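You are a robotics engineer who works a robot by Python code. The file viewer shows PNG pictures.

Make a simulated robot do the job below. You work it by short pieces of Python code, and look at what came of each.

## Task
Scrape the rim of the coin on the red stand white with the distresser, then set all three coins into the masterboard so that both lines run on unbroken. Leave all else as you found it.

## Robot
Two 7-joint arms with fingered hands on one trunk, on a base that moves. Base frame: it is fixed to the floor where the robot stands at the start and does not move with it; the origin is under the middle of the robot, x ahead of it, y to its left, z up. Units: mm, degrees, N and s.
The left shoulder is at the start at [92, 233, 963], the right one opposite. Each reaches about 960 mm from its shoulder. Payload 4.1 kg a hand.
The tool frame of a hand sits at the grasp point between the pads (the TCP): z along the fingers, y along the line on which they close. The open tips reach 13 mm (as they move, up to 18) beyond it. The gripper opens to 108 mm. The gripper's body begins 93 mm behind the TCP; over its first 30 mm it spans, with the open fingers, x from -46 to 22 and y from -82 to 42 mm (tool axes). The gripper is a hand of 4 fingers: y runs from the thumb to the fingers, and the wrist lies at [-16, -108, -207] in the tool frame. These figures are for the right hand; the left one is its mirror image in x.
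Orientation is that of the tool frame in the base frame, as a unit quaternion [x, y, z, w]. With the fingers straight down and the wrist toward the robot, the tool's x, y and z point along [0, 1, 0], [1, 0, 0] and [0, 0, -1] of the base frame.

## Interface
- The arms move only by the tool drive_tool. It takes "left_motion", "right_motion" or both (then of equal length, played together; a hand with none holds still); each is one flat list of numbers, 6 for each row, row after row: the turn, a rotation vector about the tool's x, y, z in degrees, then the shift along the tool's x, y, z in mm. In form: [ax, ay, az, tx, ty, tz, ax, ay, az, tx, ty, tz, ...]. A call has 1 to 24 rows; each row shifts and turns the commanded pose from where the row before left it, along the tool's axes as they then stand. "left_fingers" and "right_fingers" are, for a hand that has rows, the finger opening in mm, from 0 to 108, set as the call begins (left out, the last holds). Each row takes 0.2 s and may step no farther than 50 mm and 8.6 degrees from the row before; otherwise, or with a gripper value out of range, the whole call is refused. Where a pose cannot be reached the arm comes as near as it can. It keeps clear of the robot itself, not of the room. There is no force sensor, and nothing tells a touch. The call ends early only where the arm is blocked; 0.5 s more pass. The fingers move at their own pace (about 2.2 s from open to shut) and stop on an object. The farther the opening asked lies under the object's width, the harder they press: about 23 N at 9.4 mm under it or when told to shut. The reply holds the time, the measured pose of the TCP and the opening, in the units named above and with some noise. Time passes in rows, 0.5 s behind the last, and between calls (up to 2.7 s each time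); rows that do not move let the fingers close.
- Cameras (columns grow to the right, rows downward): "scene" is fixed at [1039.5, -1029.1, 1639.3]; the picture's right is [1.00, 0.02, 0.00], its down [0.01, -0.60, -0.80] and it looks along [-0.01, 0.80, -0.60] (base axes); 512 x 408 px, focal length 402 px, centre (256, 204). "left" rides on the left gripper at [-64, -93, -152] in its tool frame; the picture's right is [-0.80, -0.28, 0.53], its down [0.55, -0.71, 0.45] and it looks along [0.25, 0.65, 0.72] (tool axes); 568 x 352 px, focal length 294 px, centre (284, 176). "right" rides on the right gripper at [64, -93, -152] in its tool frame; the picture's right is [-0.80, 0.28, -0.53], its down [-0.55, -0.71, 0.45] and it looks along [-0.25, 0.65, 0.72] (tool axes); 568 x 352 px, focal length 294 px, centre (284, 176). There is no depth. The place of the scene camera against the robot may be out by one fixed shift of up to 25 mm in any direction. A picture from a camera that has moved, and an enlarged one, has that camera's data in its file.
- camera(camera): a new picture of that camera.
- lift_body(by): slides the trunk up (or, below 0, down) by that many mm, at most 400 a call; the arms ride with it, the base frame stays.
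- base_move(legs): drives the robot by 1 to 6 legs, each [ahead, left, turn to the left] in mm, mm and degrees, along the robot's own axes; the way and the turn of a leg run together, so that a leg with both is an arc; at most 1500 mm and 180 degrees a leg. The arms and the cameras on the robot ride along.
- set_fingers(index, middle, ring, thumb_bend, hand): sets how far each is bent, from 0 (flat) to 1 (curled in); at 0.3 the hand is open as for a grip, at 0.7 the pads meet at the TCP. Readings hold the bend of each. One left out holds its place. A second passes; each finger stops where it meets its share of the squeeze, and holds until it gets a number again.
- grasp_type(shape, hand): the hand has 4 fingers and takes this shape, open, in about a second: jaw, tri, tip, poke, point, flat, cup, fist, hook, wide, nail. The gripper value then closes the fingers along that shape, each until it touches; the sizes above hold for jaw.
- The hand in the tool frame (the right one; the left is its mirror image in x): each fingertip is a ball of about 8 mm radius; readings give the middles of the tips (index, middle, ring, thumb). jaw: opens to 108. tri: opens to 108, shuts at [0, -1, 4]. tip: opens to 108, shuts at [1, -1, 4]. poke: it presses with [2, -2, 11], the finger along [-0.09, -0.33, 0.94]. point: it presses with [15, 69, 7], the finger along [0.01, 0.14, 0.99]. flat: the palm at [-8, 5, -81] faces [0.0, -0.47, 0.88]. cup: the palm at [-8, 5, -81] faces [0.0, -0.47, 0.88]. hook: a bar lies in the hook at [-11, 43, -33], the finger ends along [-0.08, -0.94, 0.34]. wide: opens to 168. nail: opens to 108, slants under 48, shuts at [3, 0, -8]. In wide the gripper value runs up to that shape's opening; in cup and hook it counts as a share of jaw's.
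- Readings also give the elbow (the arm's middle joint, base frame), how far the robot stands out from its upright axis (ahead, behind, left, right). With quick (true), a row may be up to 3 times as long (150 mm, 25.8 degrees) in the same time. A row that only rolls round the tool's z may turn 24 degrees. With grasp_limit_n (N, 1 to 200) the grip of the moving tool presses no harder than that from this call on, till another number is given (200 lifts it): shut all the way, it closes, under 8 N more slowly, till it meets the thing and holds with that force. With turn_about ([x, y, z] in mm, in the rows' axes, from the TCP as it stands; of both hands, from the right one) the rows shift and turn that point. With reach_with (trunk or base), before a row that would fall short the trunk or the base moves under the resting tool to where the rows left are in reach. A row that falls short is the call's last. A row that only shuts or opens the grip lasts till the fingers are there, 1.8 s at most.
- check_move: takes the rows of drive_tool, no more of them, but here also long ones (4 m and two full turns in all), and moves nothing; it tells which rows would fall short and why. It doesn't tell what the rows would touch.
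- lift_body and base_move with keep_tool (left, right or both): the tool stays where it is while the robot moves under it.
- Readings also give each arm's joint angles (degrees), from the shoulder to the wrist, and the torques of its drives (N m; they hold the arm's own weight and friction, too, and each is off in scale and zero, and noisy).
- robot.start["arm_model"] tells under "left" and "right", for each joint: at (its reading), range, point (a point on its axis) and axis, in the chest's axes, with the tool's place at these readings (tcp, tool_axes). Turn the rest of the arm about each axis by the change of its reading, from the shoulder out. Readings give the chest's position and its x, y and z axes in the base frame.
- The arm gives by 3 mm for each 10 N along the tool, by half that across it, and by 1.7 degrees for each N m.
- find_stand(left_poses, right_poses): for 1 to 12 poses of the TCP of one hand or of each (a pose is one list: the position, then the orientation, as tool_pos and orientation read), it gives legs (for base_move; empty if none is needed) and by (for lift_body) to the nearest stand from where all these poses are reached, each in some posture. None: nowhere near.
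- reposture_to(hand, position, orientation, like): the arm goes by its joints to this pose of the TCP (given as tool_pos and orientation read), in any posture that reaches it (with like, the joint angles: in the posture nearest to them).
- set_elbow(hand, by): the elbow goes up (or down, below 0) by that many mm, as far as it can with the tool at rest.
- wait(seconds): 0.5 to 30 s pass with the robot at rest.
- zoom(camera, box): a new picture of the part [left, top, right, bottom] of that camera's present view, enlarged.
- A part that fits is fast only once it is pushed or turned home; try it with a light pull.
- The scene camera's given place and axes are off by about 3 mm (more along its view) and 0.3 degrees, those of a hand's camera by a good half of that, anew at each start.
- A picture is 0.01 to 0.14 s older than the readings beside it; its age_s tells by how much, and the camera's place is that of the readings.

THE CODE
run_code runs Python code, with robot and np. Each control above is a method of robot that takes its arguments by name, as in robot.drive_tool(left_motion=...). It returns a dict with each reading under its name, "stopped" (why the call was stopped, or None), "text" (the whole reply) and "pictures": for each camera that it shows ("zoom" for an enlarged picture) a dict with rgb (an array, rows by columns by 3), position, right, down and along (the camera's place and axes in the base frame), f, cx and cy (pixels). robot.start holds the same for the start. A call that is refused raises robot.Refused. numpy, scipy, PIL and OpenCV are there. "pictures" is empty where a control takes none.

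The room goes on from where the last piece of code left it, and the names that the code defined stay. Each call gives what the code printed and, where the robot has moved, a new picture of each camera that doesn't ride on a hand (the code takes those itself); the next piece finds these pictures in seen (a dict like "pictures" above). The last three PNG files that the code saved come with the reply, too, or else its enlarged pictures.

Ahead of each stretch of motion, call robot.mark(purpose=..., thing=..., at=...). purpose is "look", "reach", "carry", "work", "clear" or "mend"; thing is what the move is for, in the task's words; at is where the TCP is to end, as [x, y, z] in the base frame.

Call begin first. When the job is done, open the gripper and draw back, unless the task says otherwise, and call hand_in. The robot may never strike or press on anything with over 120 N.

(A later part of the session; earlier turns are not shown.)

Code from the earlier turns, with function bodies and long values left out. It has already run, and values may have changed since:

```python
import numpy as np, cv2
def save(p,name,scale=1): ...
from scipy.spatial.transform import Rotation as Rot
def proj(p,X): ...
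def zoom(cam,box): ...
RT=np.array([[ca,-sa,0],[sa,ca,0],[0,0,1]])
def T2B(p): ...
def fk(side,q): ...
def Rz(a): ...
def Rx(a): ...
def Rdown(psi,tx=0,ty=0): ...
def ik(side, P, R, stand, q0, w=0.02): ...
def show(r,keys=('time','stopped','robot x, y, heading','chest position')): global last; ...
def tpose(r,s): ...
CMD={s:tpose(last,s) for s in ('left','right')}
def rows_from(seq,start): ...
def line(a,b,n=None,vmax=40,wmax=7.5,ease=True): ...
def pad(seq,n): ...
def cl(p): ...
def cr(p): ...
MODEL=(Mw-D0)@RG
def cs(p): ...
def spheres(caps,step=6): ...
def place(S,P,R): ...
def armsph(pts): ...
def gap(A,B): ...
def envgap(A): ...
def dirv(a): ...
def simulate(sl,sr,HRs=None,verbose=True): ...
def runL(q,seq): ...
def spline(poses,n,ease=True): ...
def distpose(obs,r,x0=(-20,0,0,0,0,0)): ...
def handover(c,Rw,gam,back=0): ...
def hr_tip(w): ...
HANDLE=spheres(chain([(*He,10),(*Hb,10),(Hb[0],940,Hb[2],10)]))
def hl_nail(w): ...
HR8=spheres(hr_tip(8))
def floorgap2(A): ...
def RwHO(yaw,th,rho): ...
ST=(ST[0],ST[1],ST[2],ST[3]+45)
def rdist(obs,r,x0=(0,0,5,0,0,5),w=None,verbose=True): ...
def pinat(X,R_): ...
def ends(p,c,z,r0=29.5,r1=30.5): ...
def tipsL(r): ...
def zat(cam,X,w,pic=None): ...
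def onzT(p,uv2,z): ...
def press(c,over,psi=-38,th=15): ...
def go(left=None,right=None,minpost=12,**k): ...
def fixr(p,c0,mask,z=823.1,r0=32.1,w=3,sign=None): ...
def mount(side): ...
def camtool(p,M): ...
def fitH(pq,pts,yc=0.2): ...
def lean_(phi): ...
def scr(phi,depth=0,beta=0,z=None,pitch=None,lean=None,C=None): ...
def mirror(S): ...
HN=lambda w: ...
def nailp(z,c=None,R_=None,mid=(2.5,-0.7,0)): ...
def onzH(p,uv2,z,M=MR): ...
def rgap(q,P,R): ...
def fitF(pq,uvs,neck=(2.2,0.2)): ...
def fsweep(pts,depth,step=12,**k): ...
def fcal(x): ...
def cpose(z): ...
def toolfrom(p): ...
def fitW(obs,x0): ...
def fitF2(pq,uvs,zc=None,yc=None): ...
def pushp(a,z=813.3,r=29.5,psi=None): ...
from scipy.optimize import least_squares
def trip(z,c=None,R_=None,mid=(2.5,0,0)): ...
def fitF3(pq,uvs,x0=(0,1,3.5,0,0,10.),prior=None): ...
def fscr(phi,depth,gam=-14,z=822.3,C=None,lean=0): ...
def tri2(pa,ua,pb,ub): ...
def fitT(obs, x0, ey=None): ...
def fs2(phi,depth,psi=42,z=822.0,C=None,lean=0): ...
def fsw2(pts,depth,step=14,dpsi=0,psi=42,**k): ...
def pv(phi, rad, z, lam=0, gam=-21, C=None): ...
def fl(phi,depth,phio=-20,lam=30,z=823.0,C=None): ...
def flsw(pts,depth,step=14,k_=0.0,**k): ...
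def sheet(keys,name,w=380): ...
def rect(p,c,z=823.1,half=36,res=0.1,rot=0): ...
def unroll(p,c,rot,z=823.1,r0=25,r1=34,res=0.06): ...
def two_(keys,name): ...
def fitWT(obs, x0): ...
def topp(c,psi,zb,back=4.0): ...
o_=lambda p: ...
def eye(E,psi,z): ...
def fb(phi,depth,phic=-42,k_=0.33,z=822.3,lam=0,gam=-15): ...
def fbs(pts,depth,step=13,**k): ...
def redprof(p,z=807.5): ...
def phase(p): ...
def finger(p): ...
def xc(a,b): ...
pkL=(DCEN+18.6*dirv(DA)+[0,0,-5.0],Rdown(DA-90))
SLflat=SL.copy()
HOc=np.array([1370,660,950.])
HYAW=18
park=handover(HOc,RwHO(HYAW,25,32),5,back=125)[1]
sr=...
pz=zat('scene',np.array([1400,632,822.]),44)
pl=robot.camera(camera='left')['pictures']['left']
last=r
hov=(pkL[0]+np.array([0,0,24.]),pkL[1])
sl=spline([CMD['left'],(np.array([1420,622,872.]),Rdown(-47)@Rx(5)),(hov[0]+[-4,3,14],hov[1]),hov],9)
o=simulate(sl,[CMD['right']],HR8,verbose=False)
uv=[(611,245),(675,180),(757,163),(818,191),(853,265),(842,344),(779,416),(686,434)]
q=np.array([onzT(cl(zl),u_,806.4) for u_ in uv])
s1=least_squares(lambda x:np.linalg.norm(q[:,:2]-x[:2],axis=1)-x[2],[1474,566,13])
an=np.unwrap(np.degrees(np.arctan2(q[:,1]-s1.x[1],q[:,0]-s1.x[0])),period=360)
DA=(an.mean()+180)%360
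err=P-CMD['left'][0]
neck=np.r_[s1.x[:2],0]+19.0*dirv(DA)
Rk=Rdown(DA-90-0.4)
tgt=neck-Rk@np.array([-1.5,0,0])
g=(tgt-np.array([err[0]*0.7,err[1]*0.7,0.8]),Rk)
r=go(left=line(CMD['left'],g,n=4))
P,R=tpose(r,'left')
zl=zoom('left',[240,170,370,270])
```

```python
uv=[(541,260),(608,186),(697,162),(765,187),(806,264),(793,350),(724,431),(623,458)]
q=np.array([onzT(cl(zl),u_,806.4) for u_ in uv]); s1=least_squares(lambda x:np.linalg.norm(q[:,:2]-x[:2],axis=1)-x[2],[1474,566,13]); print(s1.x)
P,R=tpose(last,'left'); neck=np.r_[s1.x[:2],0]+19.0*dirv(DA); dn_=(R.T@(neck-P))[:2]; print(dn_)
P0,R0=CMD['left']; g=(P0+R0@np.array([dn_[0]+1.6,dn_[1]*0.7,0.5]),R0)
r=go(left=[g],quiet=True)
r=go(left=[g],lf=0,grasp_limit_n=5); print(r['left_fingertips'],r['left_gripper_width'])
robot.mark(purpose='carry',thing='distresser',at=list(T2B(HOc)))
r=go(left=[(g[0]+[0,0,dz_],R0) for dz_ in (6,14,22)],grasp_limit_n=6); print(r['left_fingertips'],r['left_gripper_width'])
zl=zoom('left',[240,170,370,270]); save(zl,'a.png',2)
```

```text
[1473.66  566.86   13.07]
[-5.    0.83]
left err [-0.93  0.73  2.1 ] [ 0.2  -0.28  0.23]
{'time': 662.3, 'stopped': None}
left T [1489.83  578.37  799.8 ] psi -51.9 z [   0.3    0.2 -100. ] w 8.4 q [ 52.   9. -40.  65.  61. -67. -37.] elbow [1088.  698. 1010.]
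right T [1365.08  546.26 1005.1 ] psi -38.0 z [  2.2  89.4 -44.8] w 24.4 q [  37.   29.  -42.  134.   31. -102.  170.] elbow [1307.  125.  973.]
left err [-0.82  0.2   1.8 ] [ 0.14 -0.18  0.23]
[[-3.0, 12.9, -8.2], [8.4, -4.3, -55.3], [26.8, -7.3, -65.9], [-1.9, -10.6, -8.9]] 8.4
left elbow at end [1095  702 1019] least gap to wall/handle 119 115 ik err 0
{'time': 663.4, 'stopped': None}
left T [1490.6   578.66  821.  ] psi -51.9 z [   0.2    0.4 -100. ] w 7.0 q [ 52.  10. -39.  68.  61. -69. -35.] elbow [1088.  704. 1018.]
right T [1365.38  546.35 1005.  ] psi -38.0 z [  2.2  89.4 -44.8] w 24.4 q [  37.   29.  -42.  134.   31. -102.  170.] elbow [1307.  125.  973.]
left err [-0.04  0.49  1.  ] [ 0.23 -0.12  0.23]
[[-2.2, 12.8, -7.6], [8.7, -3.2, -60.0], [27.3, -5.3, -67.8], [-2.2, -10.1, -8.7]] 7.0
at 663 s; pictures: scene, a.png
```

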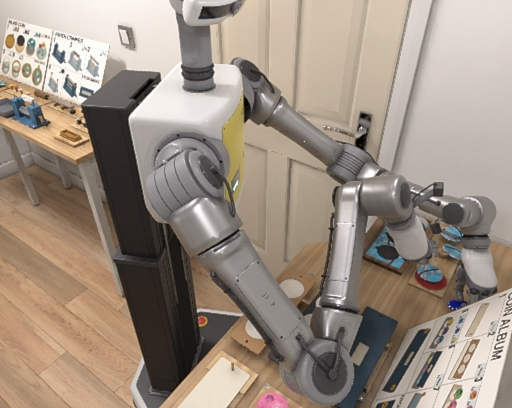

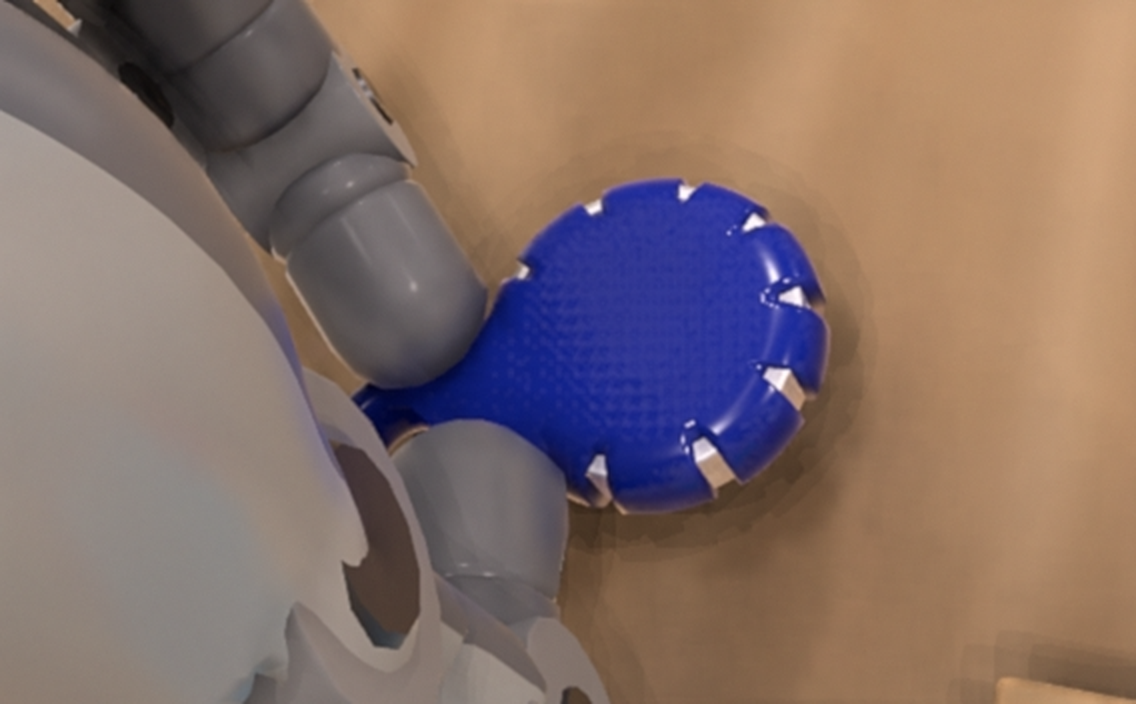

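```python
uv=[(523,271),(594,207),(686,191),(753,222),(792,295),(778,378),(704,448),(598,466)]
x=distpose([(cl(zl),range(8),uv)],last,(-20,0,-3,0,0,0))
DC=x[:3].copy(); Rd=Rot.from_rotvec(np.radians(x[3:])).as_matrix()
r=robot.grasp_type(shape='tip',hand='right'); last=r
GAM=5; HOR=RwHO(HYAW,25,32)@Rd
hl,hr=handover(HOc,HOR,GAM); pre=handover(HOc,HOR,GAM,back=32)[1]
SL=hl_nail(7); HR20=spheres(hr_tip(24))
P0,R0_=CMD['left']
sl=spline([CMD['left'],(P0+[-25,25,50],R0_@Rot.from_rotvec(0.25*Rot.from_matrix(R0_.T@hl[1]).as_rotvec()).as_matrix()),hl],16)
sr=[CMD['right']]*9+line(CMD['right'],pre,8)
o=simulate(sl,sr,HR20)
print([round(gap(np.array([[*(a_[0]+a_[1]@DC),15]]),place(HR20,*b_))) for a_,b_ in zip(pad(sl,17),sr)])
print([round(floorgap2(place(SL,*p))) for p in sl])
txt=robot.check_move(left_motion=rows_from(pad(sl,17),CMD['left']),right_motion=rows_from(sr,CMD['right']))['text']; print(txt[:200])
if 'every row is in reach' in txt and o[:,0].min()>15 and o[:,9].min()>=900:
    r=go(left=sl,right=sr,rf=24); print(r['left_fingertips'],r['right_fingertips'])
    zl=zoom('left',[240,150,400,270]); save(zl,'a.png',2); zr=zoom('right',[230,200,350,310]); save(zr,'b.png',2)
```

```text
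in hand [-18.95   2.82   5.42  -0.57   8.2    0.99] res 1.1 centre [1477.44  564.78  815.5 ]
hands, Lwall, Lposter, Rwall, Rposter, eL, eR, Lelbow v,z, Relbow z, q6L, q6R
[[  44   75  101  216  104    0    0  709 1014  973  -69 -101]
 [  43   81  108  216  104    0    0  716 1007  973  -69 -101]
 [  44   88  116  216  104    0    0  724  999  973  -68 -101]
 [  47   96  125  216  104    0    0  730  989  973  -68 -101]
 [  53  107  136  216  104    0    0  735  978  973  -68 -101]
 [  61  119  148  216  104    0    0  737  966  973  -67 -101]
 [  70  122  160  216  104    0    0  737  953  973  -66 -101]
 [  81  120  174  216  104    0    0  734  940  973  -66 -101]
 [  89  116  186  216  104    0    0  729  927  973  -65 -101]
 [  87  112  198  216  104    0    0  721  915  971  -65  -99]
 [  84  110  210  214  103    0    0  711  904  968  -64  -97]
 [  78  110  221  213  102    0    0  699  894  964  -64  -95]
 [  67  110  232  212  103    0    0  687  886  960  -64  -92]
 [  58  111  241  210  105    0    0  675  878  957  -63  -89]
 [  48  112  250  209  108    0    0  664  873  953  -63  -87]
 [  40  113  256  208  111    0    0  655  869  951  -63  -85]
 [  33  113  256  207  113    0    0  655  869  949  -63  -83]]
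[172, 162, 151, 139, 129, 119, 110, 101, 95, 83, 70, 57, 44, 33, 25, 20, 13]
[6, 13, 20, 31, 41, 51, 60, 68, 76, 83, 89, 94, 98, 100, 106, 109]
every row is in reach
left fingertips at the last pose, as now bent (base frame): [[1515.0, -215.0, 957.0], [1497.0, -171.0, 984.0], [1501.0, -151.0, 981.0], [1496.0, -207.0, 948.0]]
right fingertips 
least gap hands 33.0 right to wall/poster 207.0 102.0 right elbow z 949.0
left elbow at end [890 655 869] least gap to wall/handle 110 80 ik err 0
{'time': 669.7, 'stopped': None}
left T [1363.44  677.88  946.2 ] psi 18.0 z [ 50.5 -38.9 -77. ] w 5.3 q [ 14.  12. -15. 120.  27. -60.  25.] elbow [877. 674. 876.]
right T [1369.94  627.63  961.3 ] psi -28.5 z [ -2.1  94.4 -32.9] w 23.5 q [ 30.  13. -38. 119.  19. -90. 156.] elbow [1228.  189.  916.]
left err [-0.47 -0.05  2.33] [ 0.25 -0.    0.08]
right err [-0.72  1.79  1.52] [-0.57 -0.28 -0.5 ]
[[-2.8, 12.4, -8.2], [8.8, -2.4, -62.1], [27.5, -5.0, -70.6], [-1.8, -10.3, -8.3]] [[-0.8, 20.1, 5.0], [-9.0, -3.6, -51.2], [-27.0, -8.2, -60.2], [-0.8, -19.9, 3.0]]
at 670 s; pictures: scene, a.png, b.png
```

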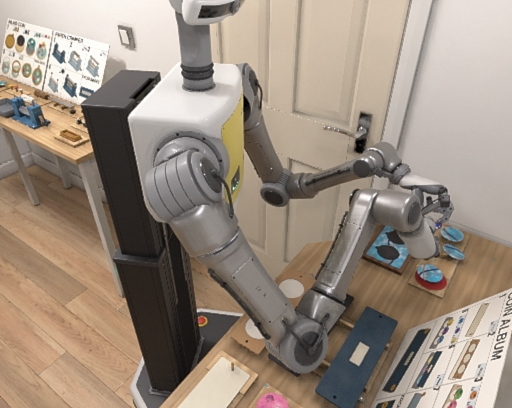

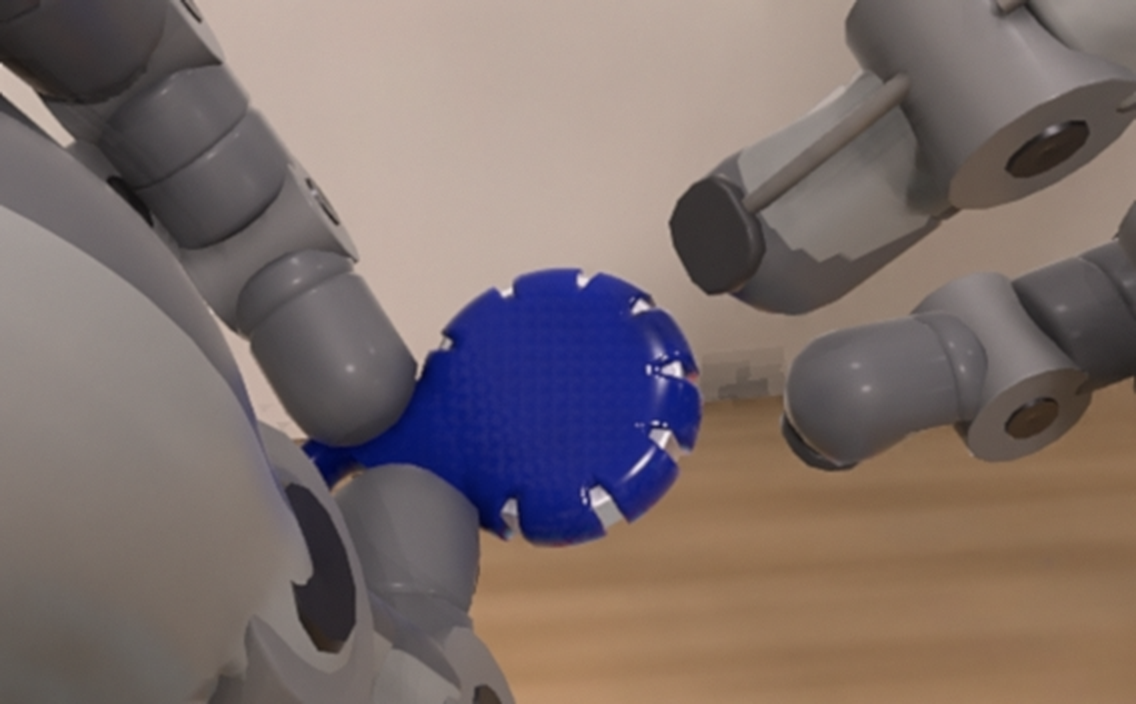

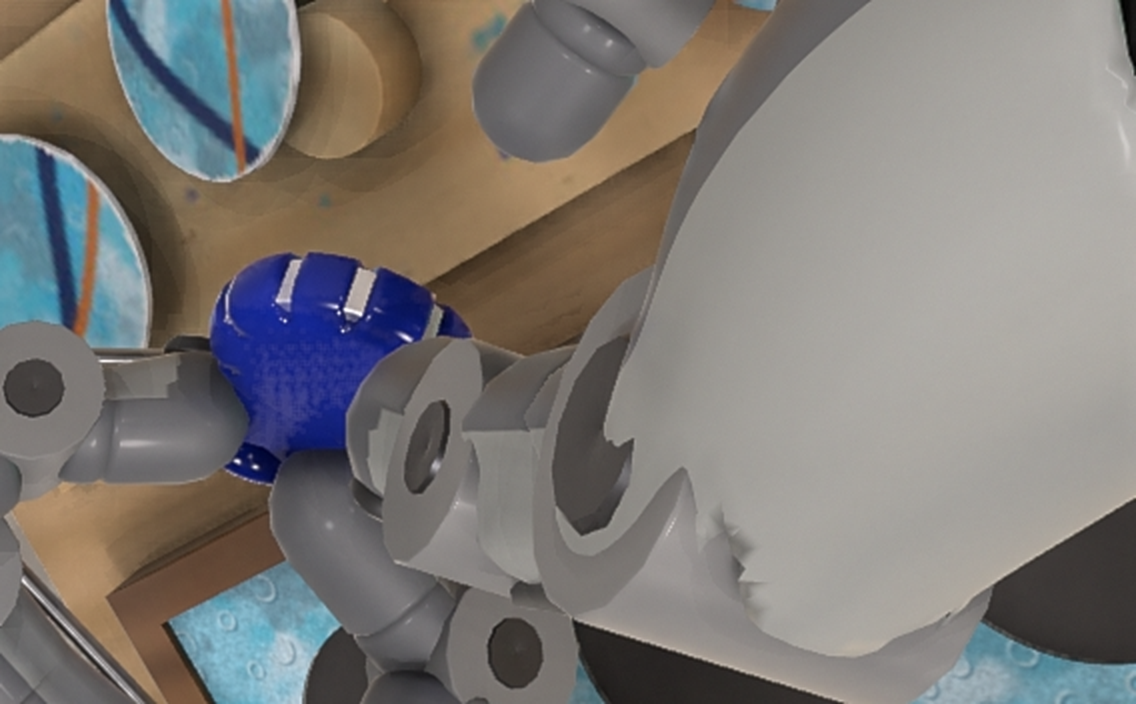

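```python
uv=[(446,343),(507,292),(584,281),(641,305),(670,369),(661,436),(597,495),(511,511)]
uvr=[(228,318),(284,303),(353,315),(431,335)]
x=distpose([(cl(zl),range(8),uv)],last,(-20,0,3,0,10,0))
x2=distpose([(cl(zl),range(8),uv),(cr(zr),(1,2,3,4),uvr)],last,x)
PL,RL=tpose(last,'left'); PR,RR=tpose(last,'right')
for xx in (x,x2):
    Rn=Rot.from_rotvec(np.radians(xx[3:])).as_matrix(); c_=PL+RL@xx[:3]; M=c_+MODEL@(RL@Rn).T
    print('in right tool',(RR.T@(c_-PR)).round(1),(RR.T@RL@Rn).T.round(2).tolist()); print((proj(cr(zr),(RT@M.T).T)*2).round()[1:5].tolist())
print([(RR.T@(tri2(cl(zl),uv[i+1],cr(zr),uvr[i])[0]-PR)).round(1) for i in range(4)]); print(((M[1:5]-PR)@RR).round(1))
tipsR=np.array(last['right_fingertips'])@RR.T+PR
print(proj(cl(zl),(RT@tipsR[[0,3]].T).T)*2, proj(cr(zr),(RT@tipsR[[0,3]].T).T)*2)
X,e=tri2(cl(zl),(850,395),cr(zr),(540,98)); print('index tri in right tool',RR.T@(X-PR),e)
tl=np.array(last['left_fingertips'])@RL.T+PL; print('left tips in right tool',((tl[[0,3]]-PR)@RR).round(1), proj(cr(zr),(RT@tl[[0,3]].T).T)*2)
print('balls in tool',((tl[[0,3]]-c_)@(RL@Rn)).round(1))
```

```text
in hand [-17.87   3.01   7.04  -1.26   8.8    1.36] res 1.7 centre [1370.49  660.3   950.57]
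in hand [-18.39   1.51   4.82   0.06  11.11   0.96] res 10.3 centre [1368.1   660.28  951.89]
in right tool [ 1.4  0.1 34.4] [[-0.08, -0.03, 1.0], [1.0, -0.01, 0.08], [0.01, 1.0, 0.03]]
[[219.0, 297.0], [271.0, 284.0], [335.0, 296.0], [404.0, 331.0]]
in right tool [-0.  -2.2 34. ] [[-0.09, -0.07, 0.99], [1.0, 0.01, 0.09], [-0.02, 1.0, 0.07]]
[[224.0, 317.0], [277.0, 303.0], [342.0, 315.0], [410.0, 351.0]]
[array([13.1, -5.3, 34.8]), array([10.7, -4.7, 26.4]), array([ 5. , -4.6, 21.4]), array([-3. , -3. , 20.6])]
[[13.4 -5.3 34.8]
 [11.  -4.8 26.5]
 [ 5.4 -4.5 21.7]
 [-2.8 -4.6 20.8]]
[[865.91 392.07]
 [798.07 210.71]] [[540.09 103.07]
 [432.6  436.97]]
index tri in right tool [-0.53 21.1   6.35] 1.3158854411456058
left tips in right tool [[  9.1 -13.   52.1]
 [-13.6 -13.2  50.7]] [[165.92 435.15]
 [335.82 525.82]]
balls in tool [[ 18.   10.6  -9.8]
 [ 18.6 -12.1  -9.7]]
at 670 s; pictures: none, as the robot has not moved
```

```python
P0,R0_=CMD['right']; tgt=(P0+R0_@np.array([-1.0,-1.6,29.2]),R0_)
robot.mark(purpose='reach',thing='distresser',at=list(T2B(tgt[0])))
r=go(right=line(CMD['right'],tgt,4),rf=20,grasp_limit_n=7,quiet=True)
PL,RL=tpose(last,'left'); PR,RR=tpose(last,'right'); c_=PL+RL@x2[:3]; d=RR.T@(c_-PR); print('disc in right tool',d,r['left_fingertips'],r['right_fingertips'],r['left_gripper_width'])
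if abs(d[0]-0.5)<2.2 and abs(d[1]+0.5)<2.5 and 2.5<d[2]<7.5 and r['left_gripper_width']>3.5:
    r=go(right=[tgt],rf=0,grasp_limit_n=7,quiet=True); print(r['left_fingertips'],r['right_fingertips'],r['right_gripper_width'])
zl=zoom('left',[240,150,400,270]); save(zl,'a.png',2); zr=zoom('right',[230,200,350,310]); save(zr,'b.png',2)
```

```text
least gap hands 6.0 right to wall/poster 207.0 117.0 right elbow z 915.0
right err [-1.2   1.65  1.99] [-0.57 -0.28 -0.5 ]
disc in right tool [1.24 0.37 5.14] [[-2.8, 12.4, -8.2], [8.8, -2.4, -62.1], [27.5, -5.0, -70.6], [-1.8, -10.3, -8.3]] [[0.0, 16.4, 3.9], [-9.0, -3.6, -51.2], [-27.0, -8.2, -60.2], [-0.9, -18.1, 2.7]] 5.3
right err [-1.04  1.76  2.39] [-0.54 -0.22 -0.31]
[[-2.8, 12.4, -8.2], [9.4, -3.6, -58.6], [27.0, -5.7, -66.7], [-2.0, -9.0, -8.4]] [[0.6, 9.1, 4.5], [-9.3, -4.2, -56.1], [-27.1, -7.8, -64.6], [1.3, -10.1, 3.1]] 4.5
at 672 s; pictures: scene, a.png, b.png
```

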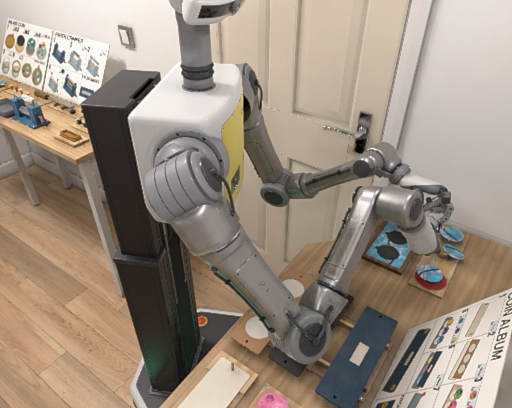

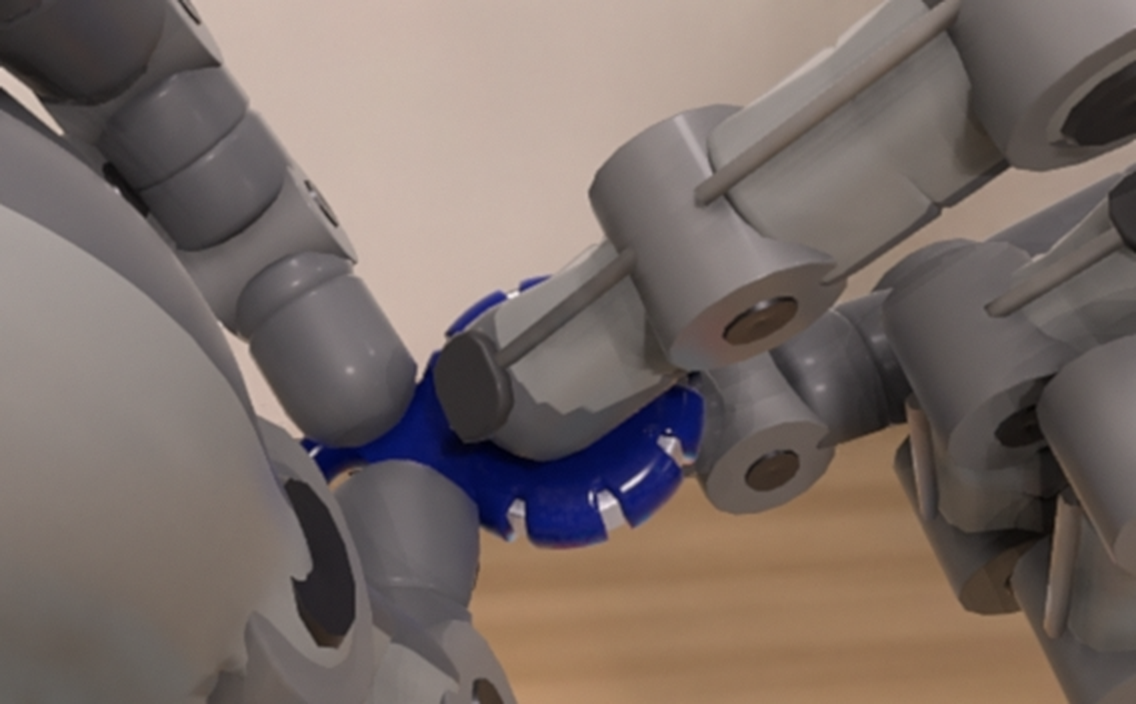

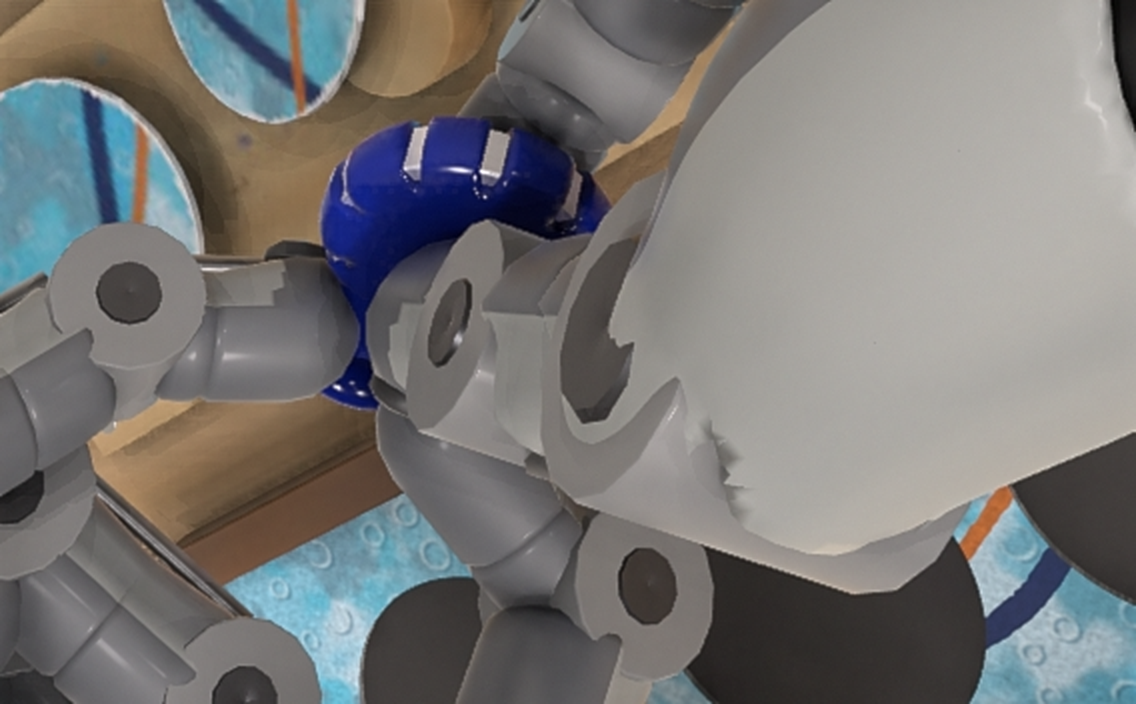

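```python
P0,R0_=CMD['left']; back=(P0+R0_@np.array([32,0,-22]),R0_)
robot.mark(purpose='clear',thing='distresser',at=list(T2B(back[0])))
r=go(left=[CMD['left']]*2+line(CMD['left'],(P0+R0_@np.array([3,0,-2]),R0_),1)+line((P0+R0_@np.array([3,0,-2]),R0_),back,3),lf=36)
print(r['left_fingertips'],r['right_fingertips'])
zr=zoom('right',[230,200,350,310]); save(zr,'b.png',2)
pz=zat('scene',np.array([1400,632,822.]),44); cs3=fixr(cs(pz),(1399,630),lambda t:(t>10)&(t<190),w=4); print(cs3,ends(cs(pz),cs3[0],823.1)); save(pz,'a.png',2)
```

```text
left elbow at end [868 703 880] least gap to wall/handle 76 65 ik err 0
{'time': 675.9, 'stopped': None}
left T [1350.9   715.37  946.  ] psi 18.0 z [ 50.5 -38.9 -77. ] w 36.1 q [ 14.  17. -12. 120.  33. -59.  23.] elbow [861. 701. 884.]
right T [1366.92  655.52  953.5 ] psi -28.4 z [ -2.6  94.4 -32.9] w 4.2 q [ 31.  10. -40. 114.  18. -88. 156.] elbow [1228.  209.  917.]
left err [-0.33  0.77  0.59] [ 0.25 -0.    0.08]
[[-0.1, 25.8, -7.6], [8.3, -3.8, -50.5], [27.4, -8.0, -60.5], [0.2, -26.2, -8.6]] [[1.9, 8.9, 4.2], [-8.5, -3.0, -63.3], [-26.9, -5.0, -71.0], [1.3, -10.1, 3.1]]
(array([1398.88,  630.1 ]), np.float64(2.95), 5) {'orange': [(142.6, 7.0), (246.3, 6.0)], 'blue': [(75.3, 8.5), (214.2, 13.0)]}
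at 676 s; pictures: scene, b.png, a.png
```

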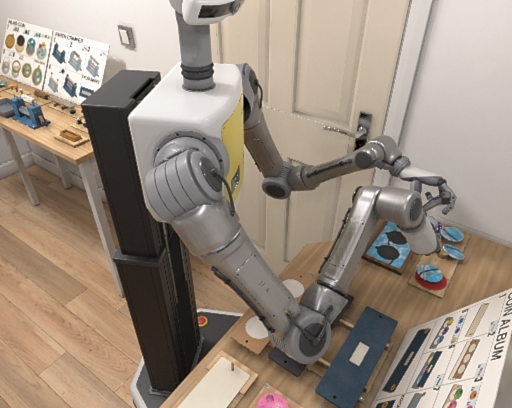

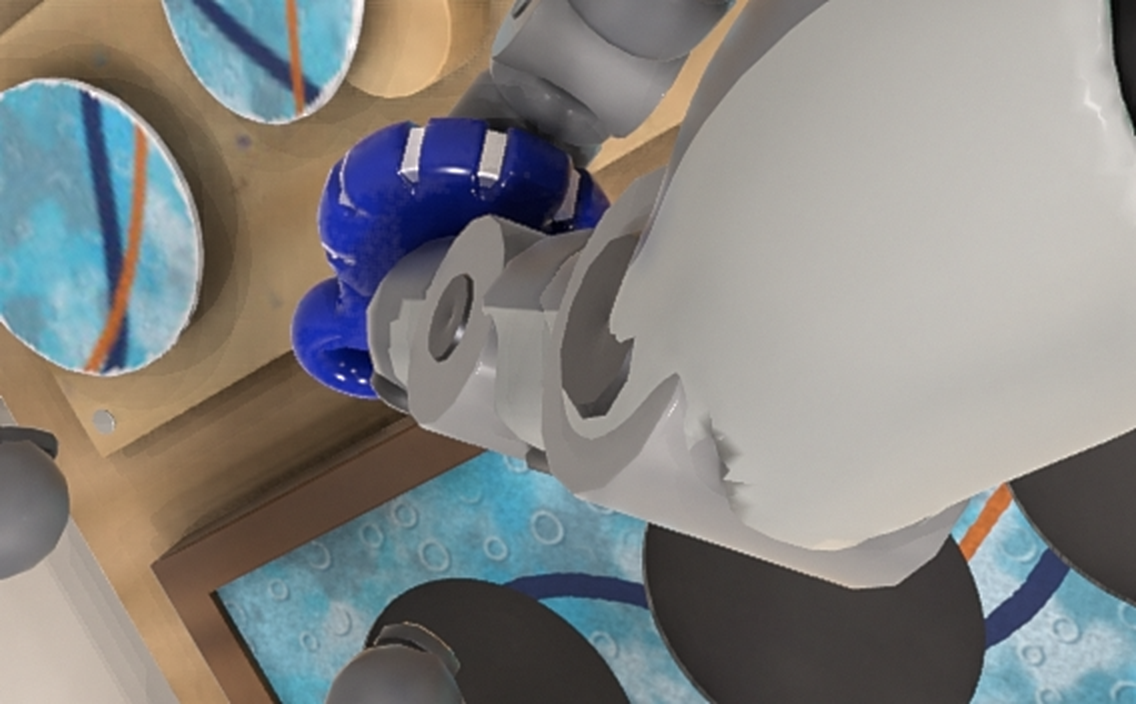

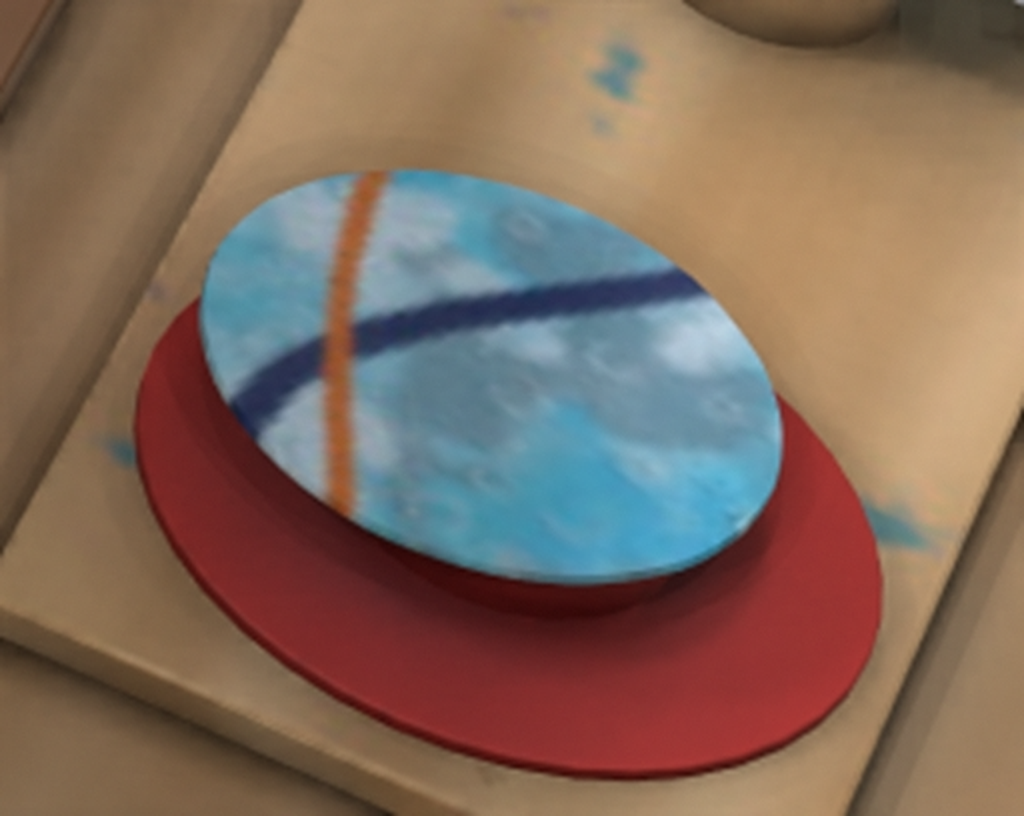

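```python
ps_=cs(pz)
B_=np.array([onzT(ps_,e,823.1) for e in [(203,290),(240,215),(372,171),(520,186),(690,272),(775,385),(775,480),(690,562),(560,577),(350,510),(250,425)]])
s=least_squares(lambda c:np.linalg.norm(B_[:,:2]-c[:2],axis=1)-c[2],[1395,635,32]); print(s.x.round(1),s.fun.round(1))
cs3=fixr(ps_,s.x[:2],lambda t:(t>10)&(t<190),w=2); print(cs3,ends(ps_,cs3[0],823.1))
B_=np.array([onzT(ps_,e,807.5) for e in [(136,420),(165,335),(200,555),(400,710),(640,772),(830,700),(882,580),(790,402)]])
s=least_squares(lambda c:np.linalg.norm(B_[:,:2]-c[:2],axis=1)-c[2],[1401,633,41]); print('red disc',s.x.round(1),s.fun.round(1))
```

```text
[1394.7  635.    32. ] [-0.1  0.3 -0.4 -0.   0.3  0.1 -0.3  0.1 -0.   0.1 -0. ]
(array([1394.83,  634.56]), np.float64(0.1), 55) {'orange': [(133.5, 6.5), (253.8, 6.0)], 'blue': [(62.9, 8.0), (226.1, 10.5)]}
red disc [1401.3  633.3   40.8] [ 0.7 -0.  -0.7 -0.5  0.9 -0.3 -0.  -0.1]
at 676 s; pictures: none, as the robot has not moved
```

```python
r=robot.grasp_type(shape='flat',hand='left'); last=r; SL=SLflat; HR20=HR8
RDg=Rdown(10); st=pinat((1405,528,842),RDg)
c0=np.array([1399.0,633.6]); hovL=press(c0,-22,-40)
sr=spline([CMD['right'],(np.array([1385,580,925.]),Rot.from_rotvec(0.5*Rot.from_matrix(RDg@CMD['right'][1].T).as_rotvec()).as_matrix()@CMD['right'][1]),(st[0]+[0,2,25],RDg),st],18)
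sl=[CMD['left']]*4+spline([CMD['left'],(np.array([1322,706,915.]),Rot.from_rotvec(0.6*Rot.from_matrix(hovL[1]@CMD['left'][1].T).as_rotvec()).as_matrix()@CMD['left'][1]),hovL],14)
o=simulate(sl,sr,HR8)
print([round(floorgap2(place(SL,*p))) for p in sl]); print(runL(np.array(last['left_joint angles']),sl)[:,-5:].T)
txt=robot.check_move(left_motion=rows_from(sl,CMD['left']),right_motion=rows_from(sr,CMD['right']))['text']; print(txt[:100])
```

```text
hands, Lwall, Lposter, Rwall, Rposter, eL, eR, Lelbow v,z, Relbow z, q6L, q6R
[[  65   76  303  206  128    0    0  704  880  921  -59  -88]
 [  72   76  303  201  123    0    0  704  880  926  -59  -89]
 [  81   76  303  196  117    0    0  704  880  934  -59  -91]
 [  91   76  303  190  111    0    0  704  880  942  -59  -92]
 [  99   72  300  185  103    0    0  717  886  951  -61  -94]
 [ 105   68  293  179   95    0    0  732  894  961  -63  -95]
 [ 110   65  283  175   87    0    0  749  903  972  -65  -96]
 [ 113   62  272  171   81    0    0  765  914  983  -68  -97]
 [ 114   60  260  168   76    0    0  780  926  994  -71  -98]
 [ 114   60  247  165   71    0    0  794  939 1005  -74  -99]
 [ 108   54  235  163   67    0    0  805  951 1015  -77  -99]
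 [ 100   46  224  162   64    0    0  813  962 1025  -79 -100]
 [  94   41  214  161   62    0    0  818  971 1033  -82 -100]
 [  89   37  205  161   61    0    0  822  978 1039  -84 -100]
 [  86   36  197  162   62    0    0  823  983 1043  -86  -99]
 [  84   35  191  164   62    0    0  824  988 1046  -87  -99]
 [  79   36  186  165   60    0    0  823  990 1043  -89  -98]
 [  73   36  183  165   55    0    0  823  992 1036  -89  -96]]
[148, 148, 148, 148, 148, 146, 143, 138, 131, 122, 111, 108, 92, 76, 58, 42, 28, 17]
[[867 867 867 867 868 871 874 879 885 893 902 912 921 929 937 944 950 954]
 [704 704 704 704 717 732 749 765 780 794 805 813 818 822 823 824 823 823]
 [880 880 880 880 886 894 903 914 926 939 951 962 971 978 983 988 990 992]
 [ 76  76  76  76  72  68  65  62  60  60  54  46  41  37  36  35  36  36]
 [ 65  65  65  65  59  52  44  36  29  23  18  13   6   0  -5  -7  -8  -8]]
every row is in reach
left fingertips at the last pose, as now bent (base frame): [[1487.0, -265.0,
at 677 s; pictures: scene
```

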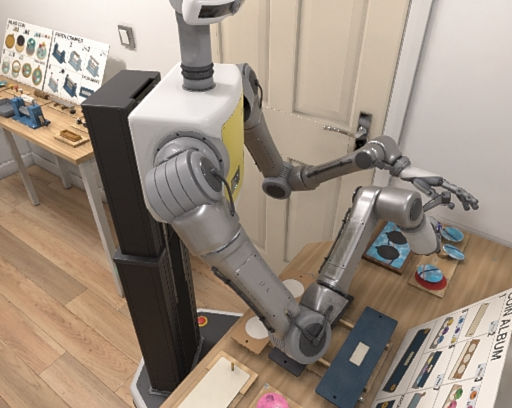

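```python
hovL=press(c0,-30,-40)
qgoal,e,pp=ik('left',*hovL,ST,np.array([29,13,-20,105,41,-102,-24.])); print(qgoal.round(),e,pp[3].round())
qa=np.array(last['left_joint angles']); 
def fkT(side,q):
    Rc=Rz(ST[2]); c=np.array([ST[0],ST[1],ST[3]])+Rc@np.array([4,0,0]); p,R,pts=fk(side,q); return c+Rc@p,Rc@R,pts@Rc.T+c
for t in np.linspace(0,1,9):
    p,R,pts=fkT('left',qa+(qgoal-qa)*t); A=place(SL,p,R); print(p.round(),round(floorgap2(A)),round(gap(armsph(pts),HANDLE)),np.round(envgap(np.vstack([A,armsph(pts)]))),round(gap(A,place(HR8,*st))))
robot.mark(purpose='carry',thing='distresser',at=list(T2B(st[0])))
r=go(right=sr,grasp_limit_n=10); print(r['right_fingertips']); rF=r
zr=zoom('right',[230,200,350,310]); save(zr,'b.png',2); zs=zat('scene',np.array([1405,528,825.]),44); save(zs,'a.png',2)
```

```text
[  32.   15.  -19.  106.   42. -107.  -23.] 0.0006473993660501709 [976. 727. 930.]
[1349.  715.  948.] 152 64 [ 77. 305.] 121
[1350.  708.  929.] 132 70 [ 80. 284.] 112
[1348.  701.  912.] 113 75 [ 83. 261.] 103
[1344.  697.  898.] 94 79 [ 87. 240.] 96
[1338.  694.  886.] 85 84 [ 91. 222.] 93
[1331.  693.  877.] 68 87 [ 95. 207.] 88
[1322.  694.  872.] 51 90 [100. 195.] 81
[1313.  696.  869.] 36 92 [105. 187.] 75
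[1303.  701.  869.] 25 94 [110. 184.] 70
least gap hands 65.0 right to wall/poster 161.0 55.0 right elbow z 921.0
{'time': 680.9, 'stopped': None}
left T [1351.21  715.1   946.  ] psi 18.0 z [ 50.5 -38.9 -77. ] w 0.1 q [ 14.  16. -12. 120.  33. -59.  23.] elbow [861. 701. 884.]
right T [1407.27  527.94  847.9 ] psi 9.9 z [   0.3   -0.8 -100. ] w 2.9 q [ 51.  32. -74. 111.  21. -97. 101.] elbow [1354.  158. 1040.]
right err [0.88 0.91 2.4 ] [-0.45 -0.18 -0.09]
[[0.2, 8.7, 3.7], [-8.5, -3.0, -63.3], [-26.9, -5.0, -71.0], [1.3, -10.1, 3.1]]
at 681 s; pictures: scene, b.png, a.png
```

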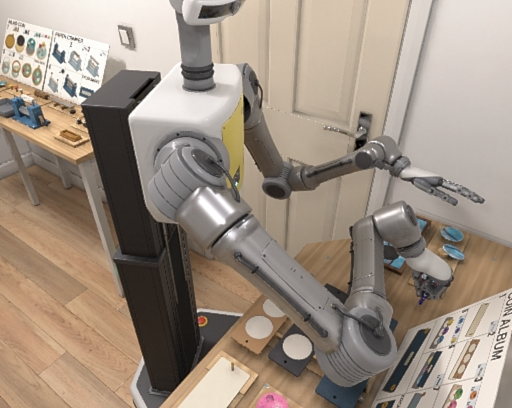

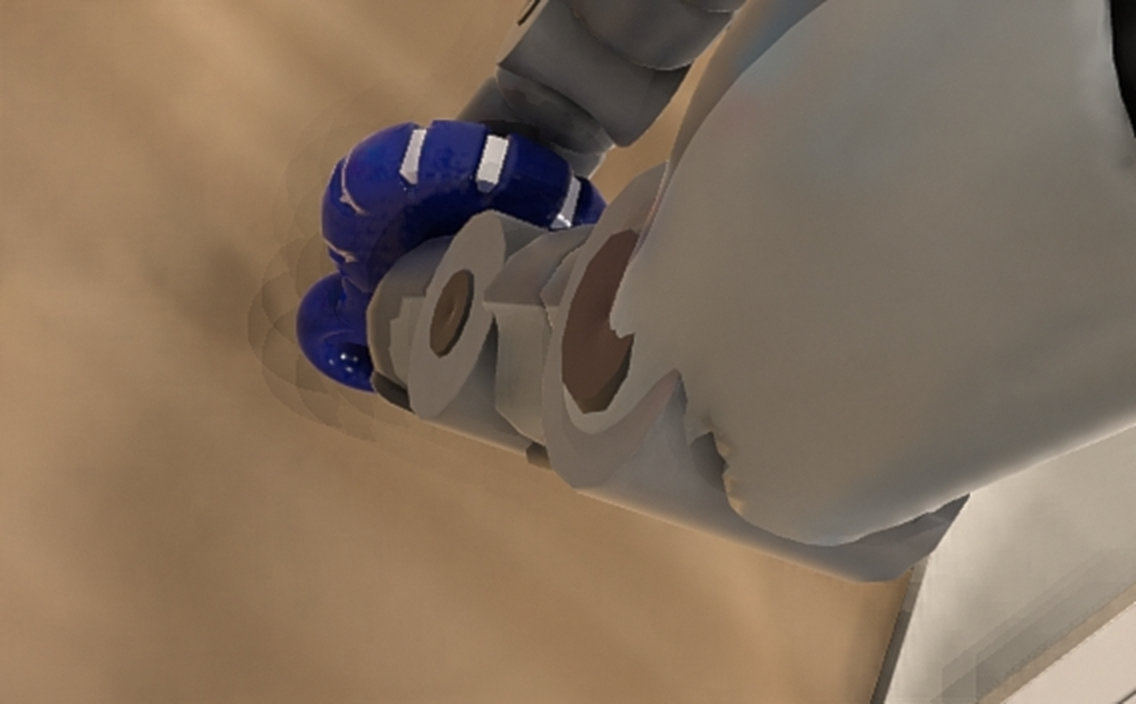

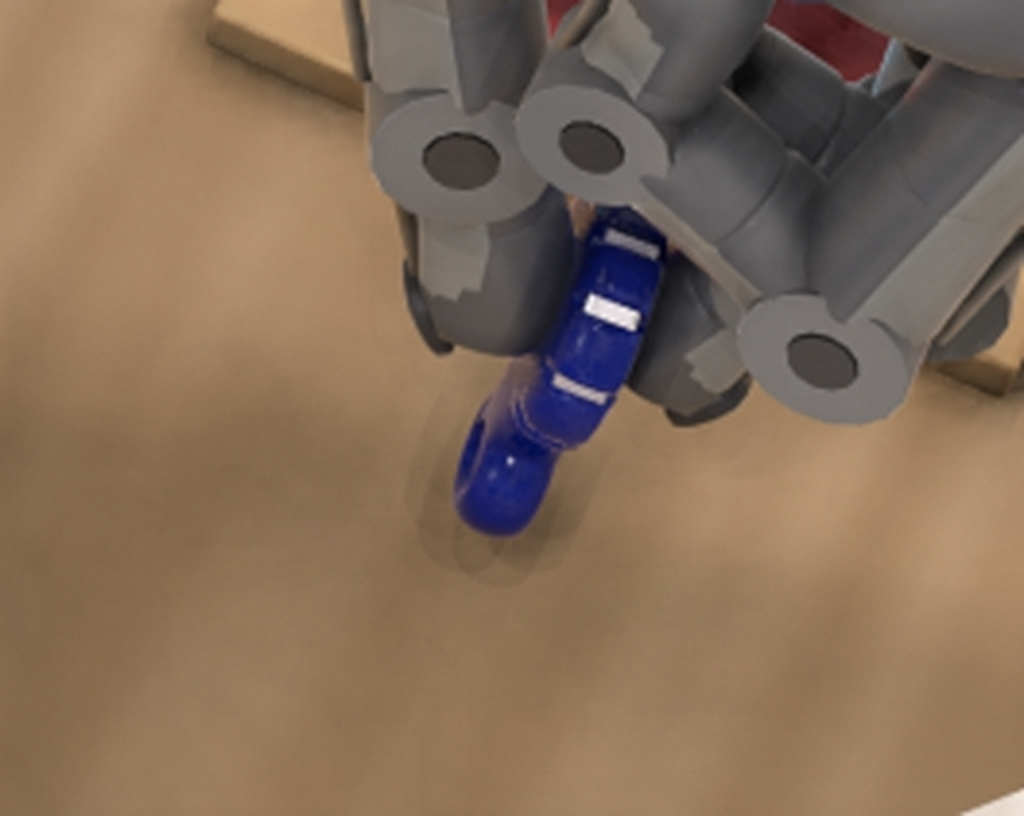

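```python
seq=[]
for g in (5,5,13,23,34,45,55,63,69,72):
    h=8+26*np.cos(np.radians(g))-1.7-1.6; dv=1.15*(26*(np.sin(np.radians(g))-np.sin(np.radians(5)))+8*np.radians(g-5))
    X=np.array([1405,526,800+h])+dv*dirv(100); seq.append(pinat(X,RDg))
seq[0]=pinat((1405,526,835),RDg)
robot.mark(purpose='work',thing='distresser',at=list(T2B(seq[-1][0])))
r=go(right=seq,grasp_limit_n=9); print(r['right_fingertips'])
zr=zoom('right',[235,205,335,280]); save(zr,'b.png',2); zs=zat('scene',np.array([1399,555,815.]),40); save(zs,'a.png',2)
```

```text
least gap hands 92.0 right to wall/poster 165.0 51.0 right elbow z 1025.0
{'time': 683.4, 'stopped': None}
left T [1350.93  715.15  946.1 ] psi 18.0 z [ 50.5 -38.9 -77. ] w 0.1 q [ 14.  17. -12. 120.  33. -59.  23.] elbow [867. 704. 882.]
right T [1398.93  560.91  818.4 ] psi 9.9 z [   0.2   -0.5 -100. ] w 3.2 q [ 52.  27. -76. 104.  19. -95. 102.] elbow [1343.  189. 1028.]
right err [-1.11 -0.15  2.17] [-0.3  -0.12 -0.09]
[[2.5, 4.7, 3.1], [-8.5, -3.0, -63.3], [-26.9, -5.0, -71.0], [1.6, -7.2, 3.5]]
at 683 s; pictures: scene, b.png, a.png
```

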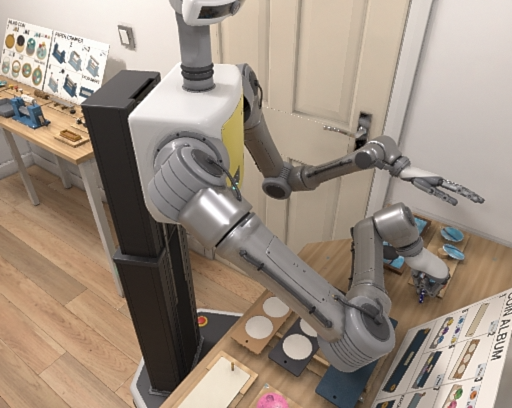

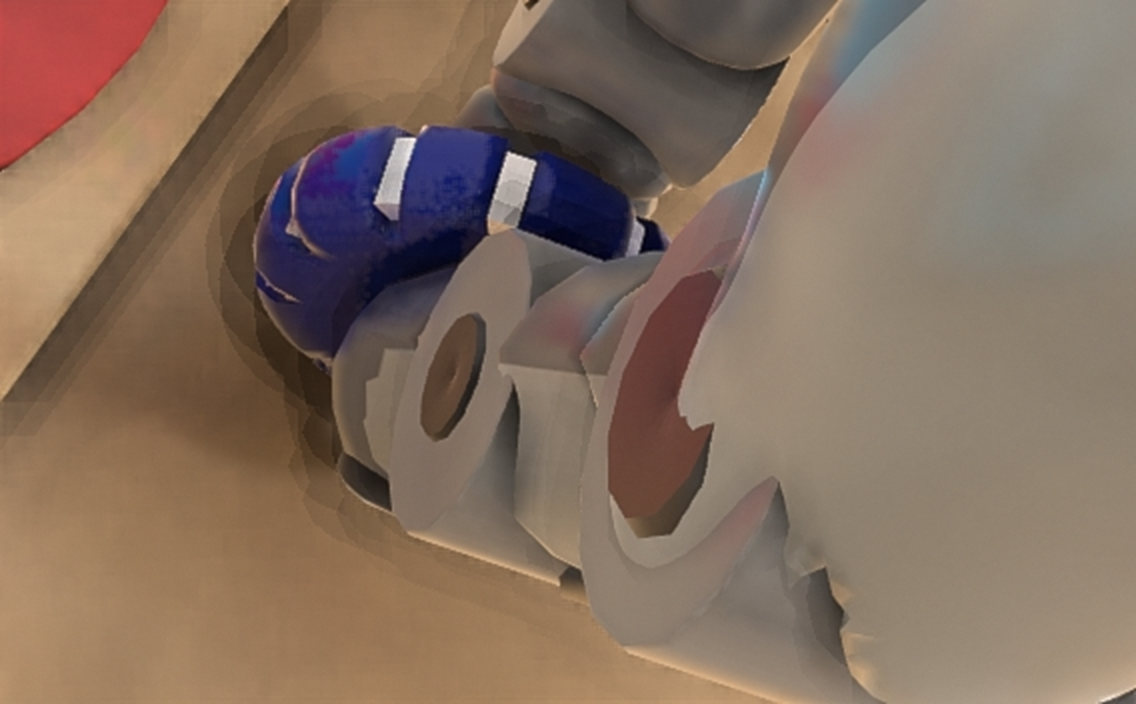

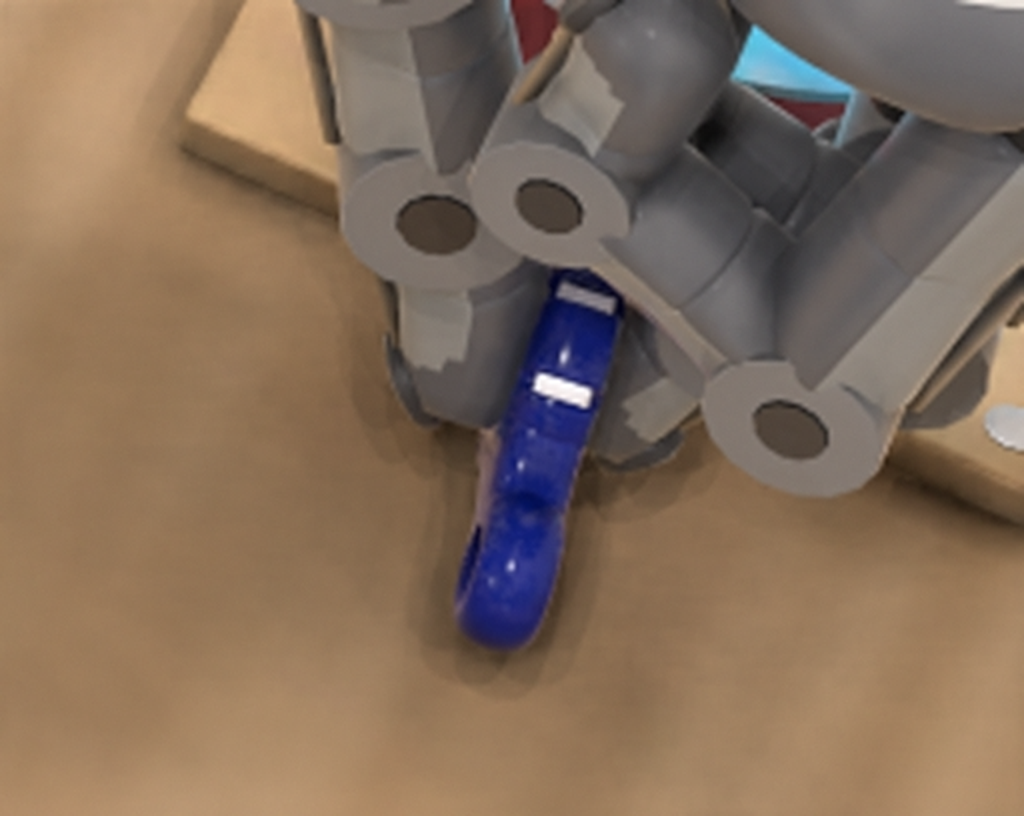

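```python
oR=(cr(zr),(1,2,3,4,5),[(322,366),(283,295),(292,230),(392,215),(503,228)])
xx,Rm_=rdist([oR],last,(1,0,4,0,0,72)); print((xx[:3]+MODEL@Rm_.T).round(1)); print(Rm_.round(2))
DCR=np.array([1.8,-0.8,3.4]); NOTCH=DCR+np.array([15.2,0,0]); YAW=0; PIT=0; ZN=822.0
C3=np.array([1396.5,633.5,823.1])
P0,R0=CMD['right']
sr=spline([CMD['right'],(P0+[2,-2,14],R0),scr(-50,-22,z=835,lean=-8)],6)
robot.mark(purpose='reach',thing='rim of the coin on the red stand',at=list(T2B(sr[-1][0])))
r=go(right=sr,grasp_limit_n=200); print(r['right_fingertips'])
Pb=RT@hovL[0]; qb=Rot.from_matrix(RT@hovL[1]).as_quat()
r=robot.reposture_to(hand='left',position=list(map(float,Pb)),orientation=list(map(float,qb)),like=list(map(float,qgoal))); show(r); CMD['left']=hovL
P,R=tpose(r,'left'); print(P-hovL[0],np.degrees(Rot.from_matrix(R@hovL[1].T).as_rotvec()),tipsL(r))
zr=zoom('right',[130,150,330,290]); save(zr,'b.png',2)
```

```text
in right hand: centre [ 4.37 -1.1   0.07] tilt x,z [ 2.41 -0.67] gamma 72.7 res 3.3
[[ -0.4  -4.9  12.5]
 [  8.4  -5.   12.7]
 [ 15.2  -4.8   7.3]
 [ 17.6  -4.6   0.4]
 [ 15.3  -4.2  -7.7]
 [  9.7  -3.9 -12.5]
 [  0.9  -3.8 -12.9]
 [ -6.7  -4.   -7.2]]
[[-0.95  0.3   0.01]
 [-0.   -0.04  1.  ]
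 [ 0.3   0.95  0.04]]
least gap hands 92.0 right to wall/poster 129.0 83.0 right elbow z 1033.0
{'time': 685.1, 'stopped': None}
left T [1351.15  715.18  946.  ] psi 18.0 z [ 50.5 -38.9 -77. ] w 0.1 q [ 14.  17. -12. 120.  33. -60.  23.] elbow [864. 703. 881.]
right T [1441.86  581.44  842.3 ] psi 39.8 z [  8.7 -11.3 -99. ] w 2.7 q [ 60.  32. -80. 101.  26. -75.  74.] elbow [1377.  183. 1083.]
right err [-0.55  1.4   1.57] [-0.33  0.11 -0.24]
[[2.5, 4.7, 3.1], [-8.5, -3.0, -63.3], [-26.9, -5.0, -71.0], [1.9, -6.0, 2.2]]
{'time': 686.7, 'stopped': None, 'robot x, y, heading': [869.5, -219.1, -7.3], 'chest position': [875.9, -218.3, 1229.5]}
left T [1303.67  700.75  870.5 ] psi -40.2 z [-19.7  16.7 -96.6] w 0.1 q [  32.   16.  -20.  107.   43. -106.  -22.] elbow [974. 732. 934.]
right T [1442.02  581.55  842.5 ] psi 39.7 z [  8.9 -11.1 -99. ] w 2.7 q [ 60.  32. -80. 101.  26. -75.  74.] elbow [1376.  180. 1084.]
[ 0.81 -0.07  1.14] [-0.01 -0.06 -0.21] [[1376.8  623.1  868.6]
 [1399.8  634.6  861.1]
 [1408.4  657.7  869. ]
 [1339.2  651.2  885.9]]
at 687 s; pictures: scene, b.png
```

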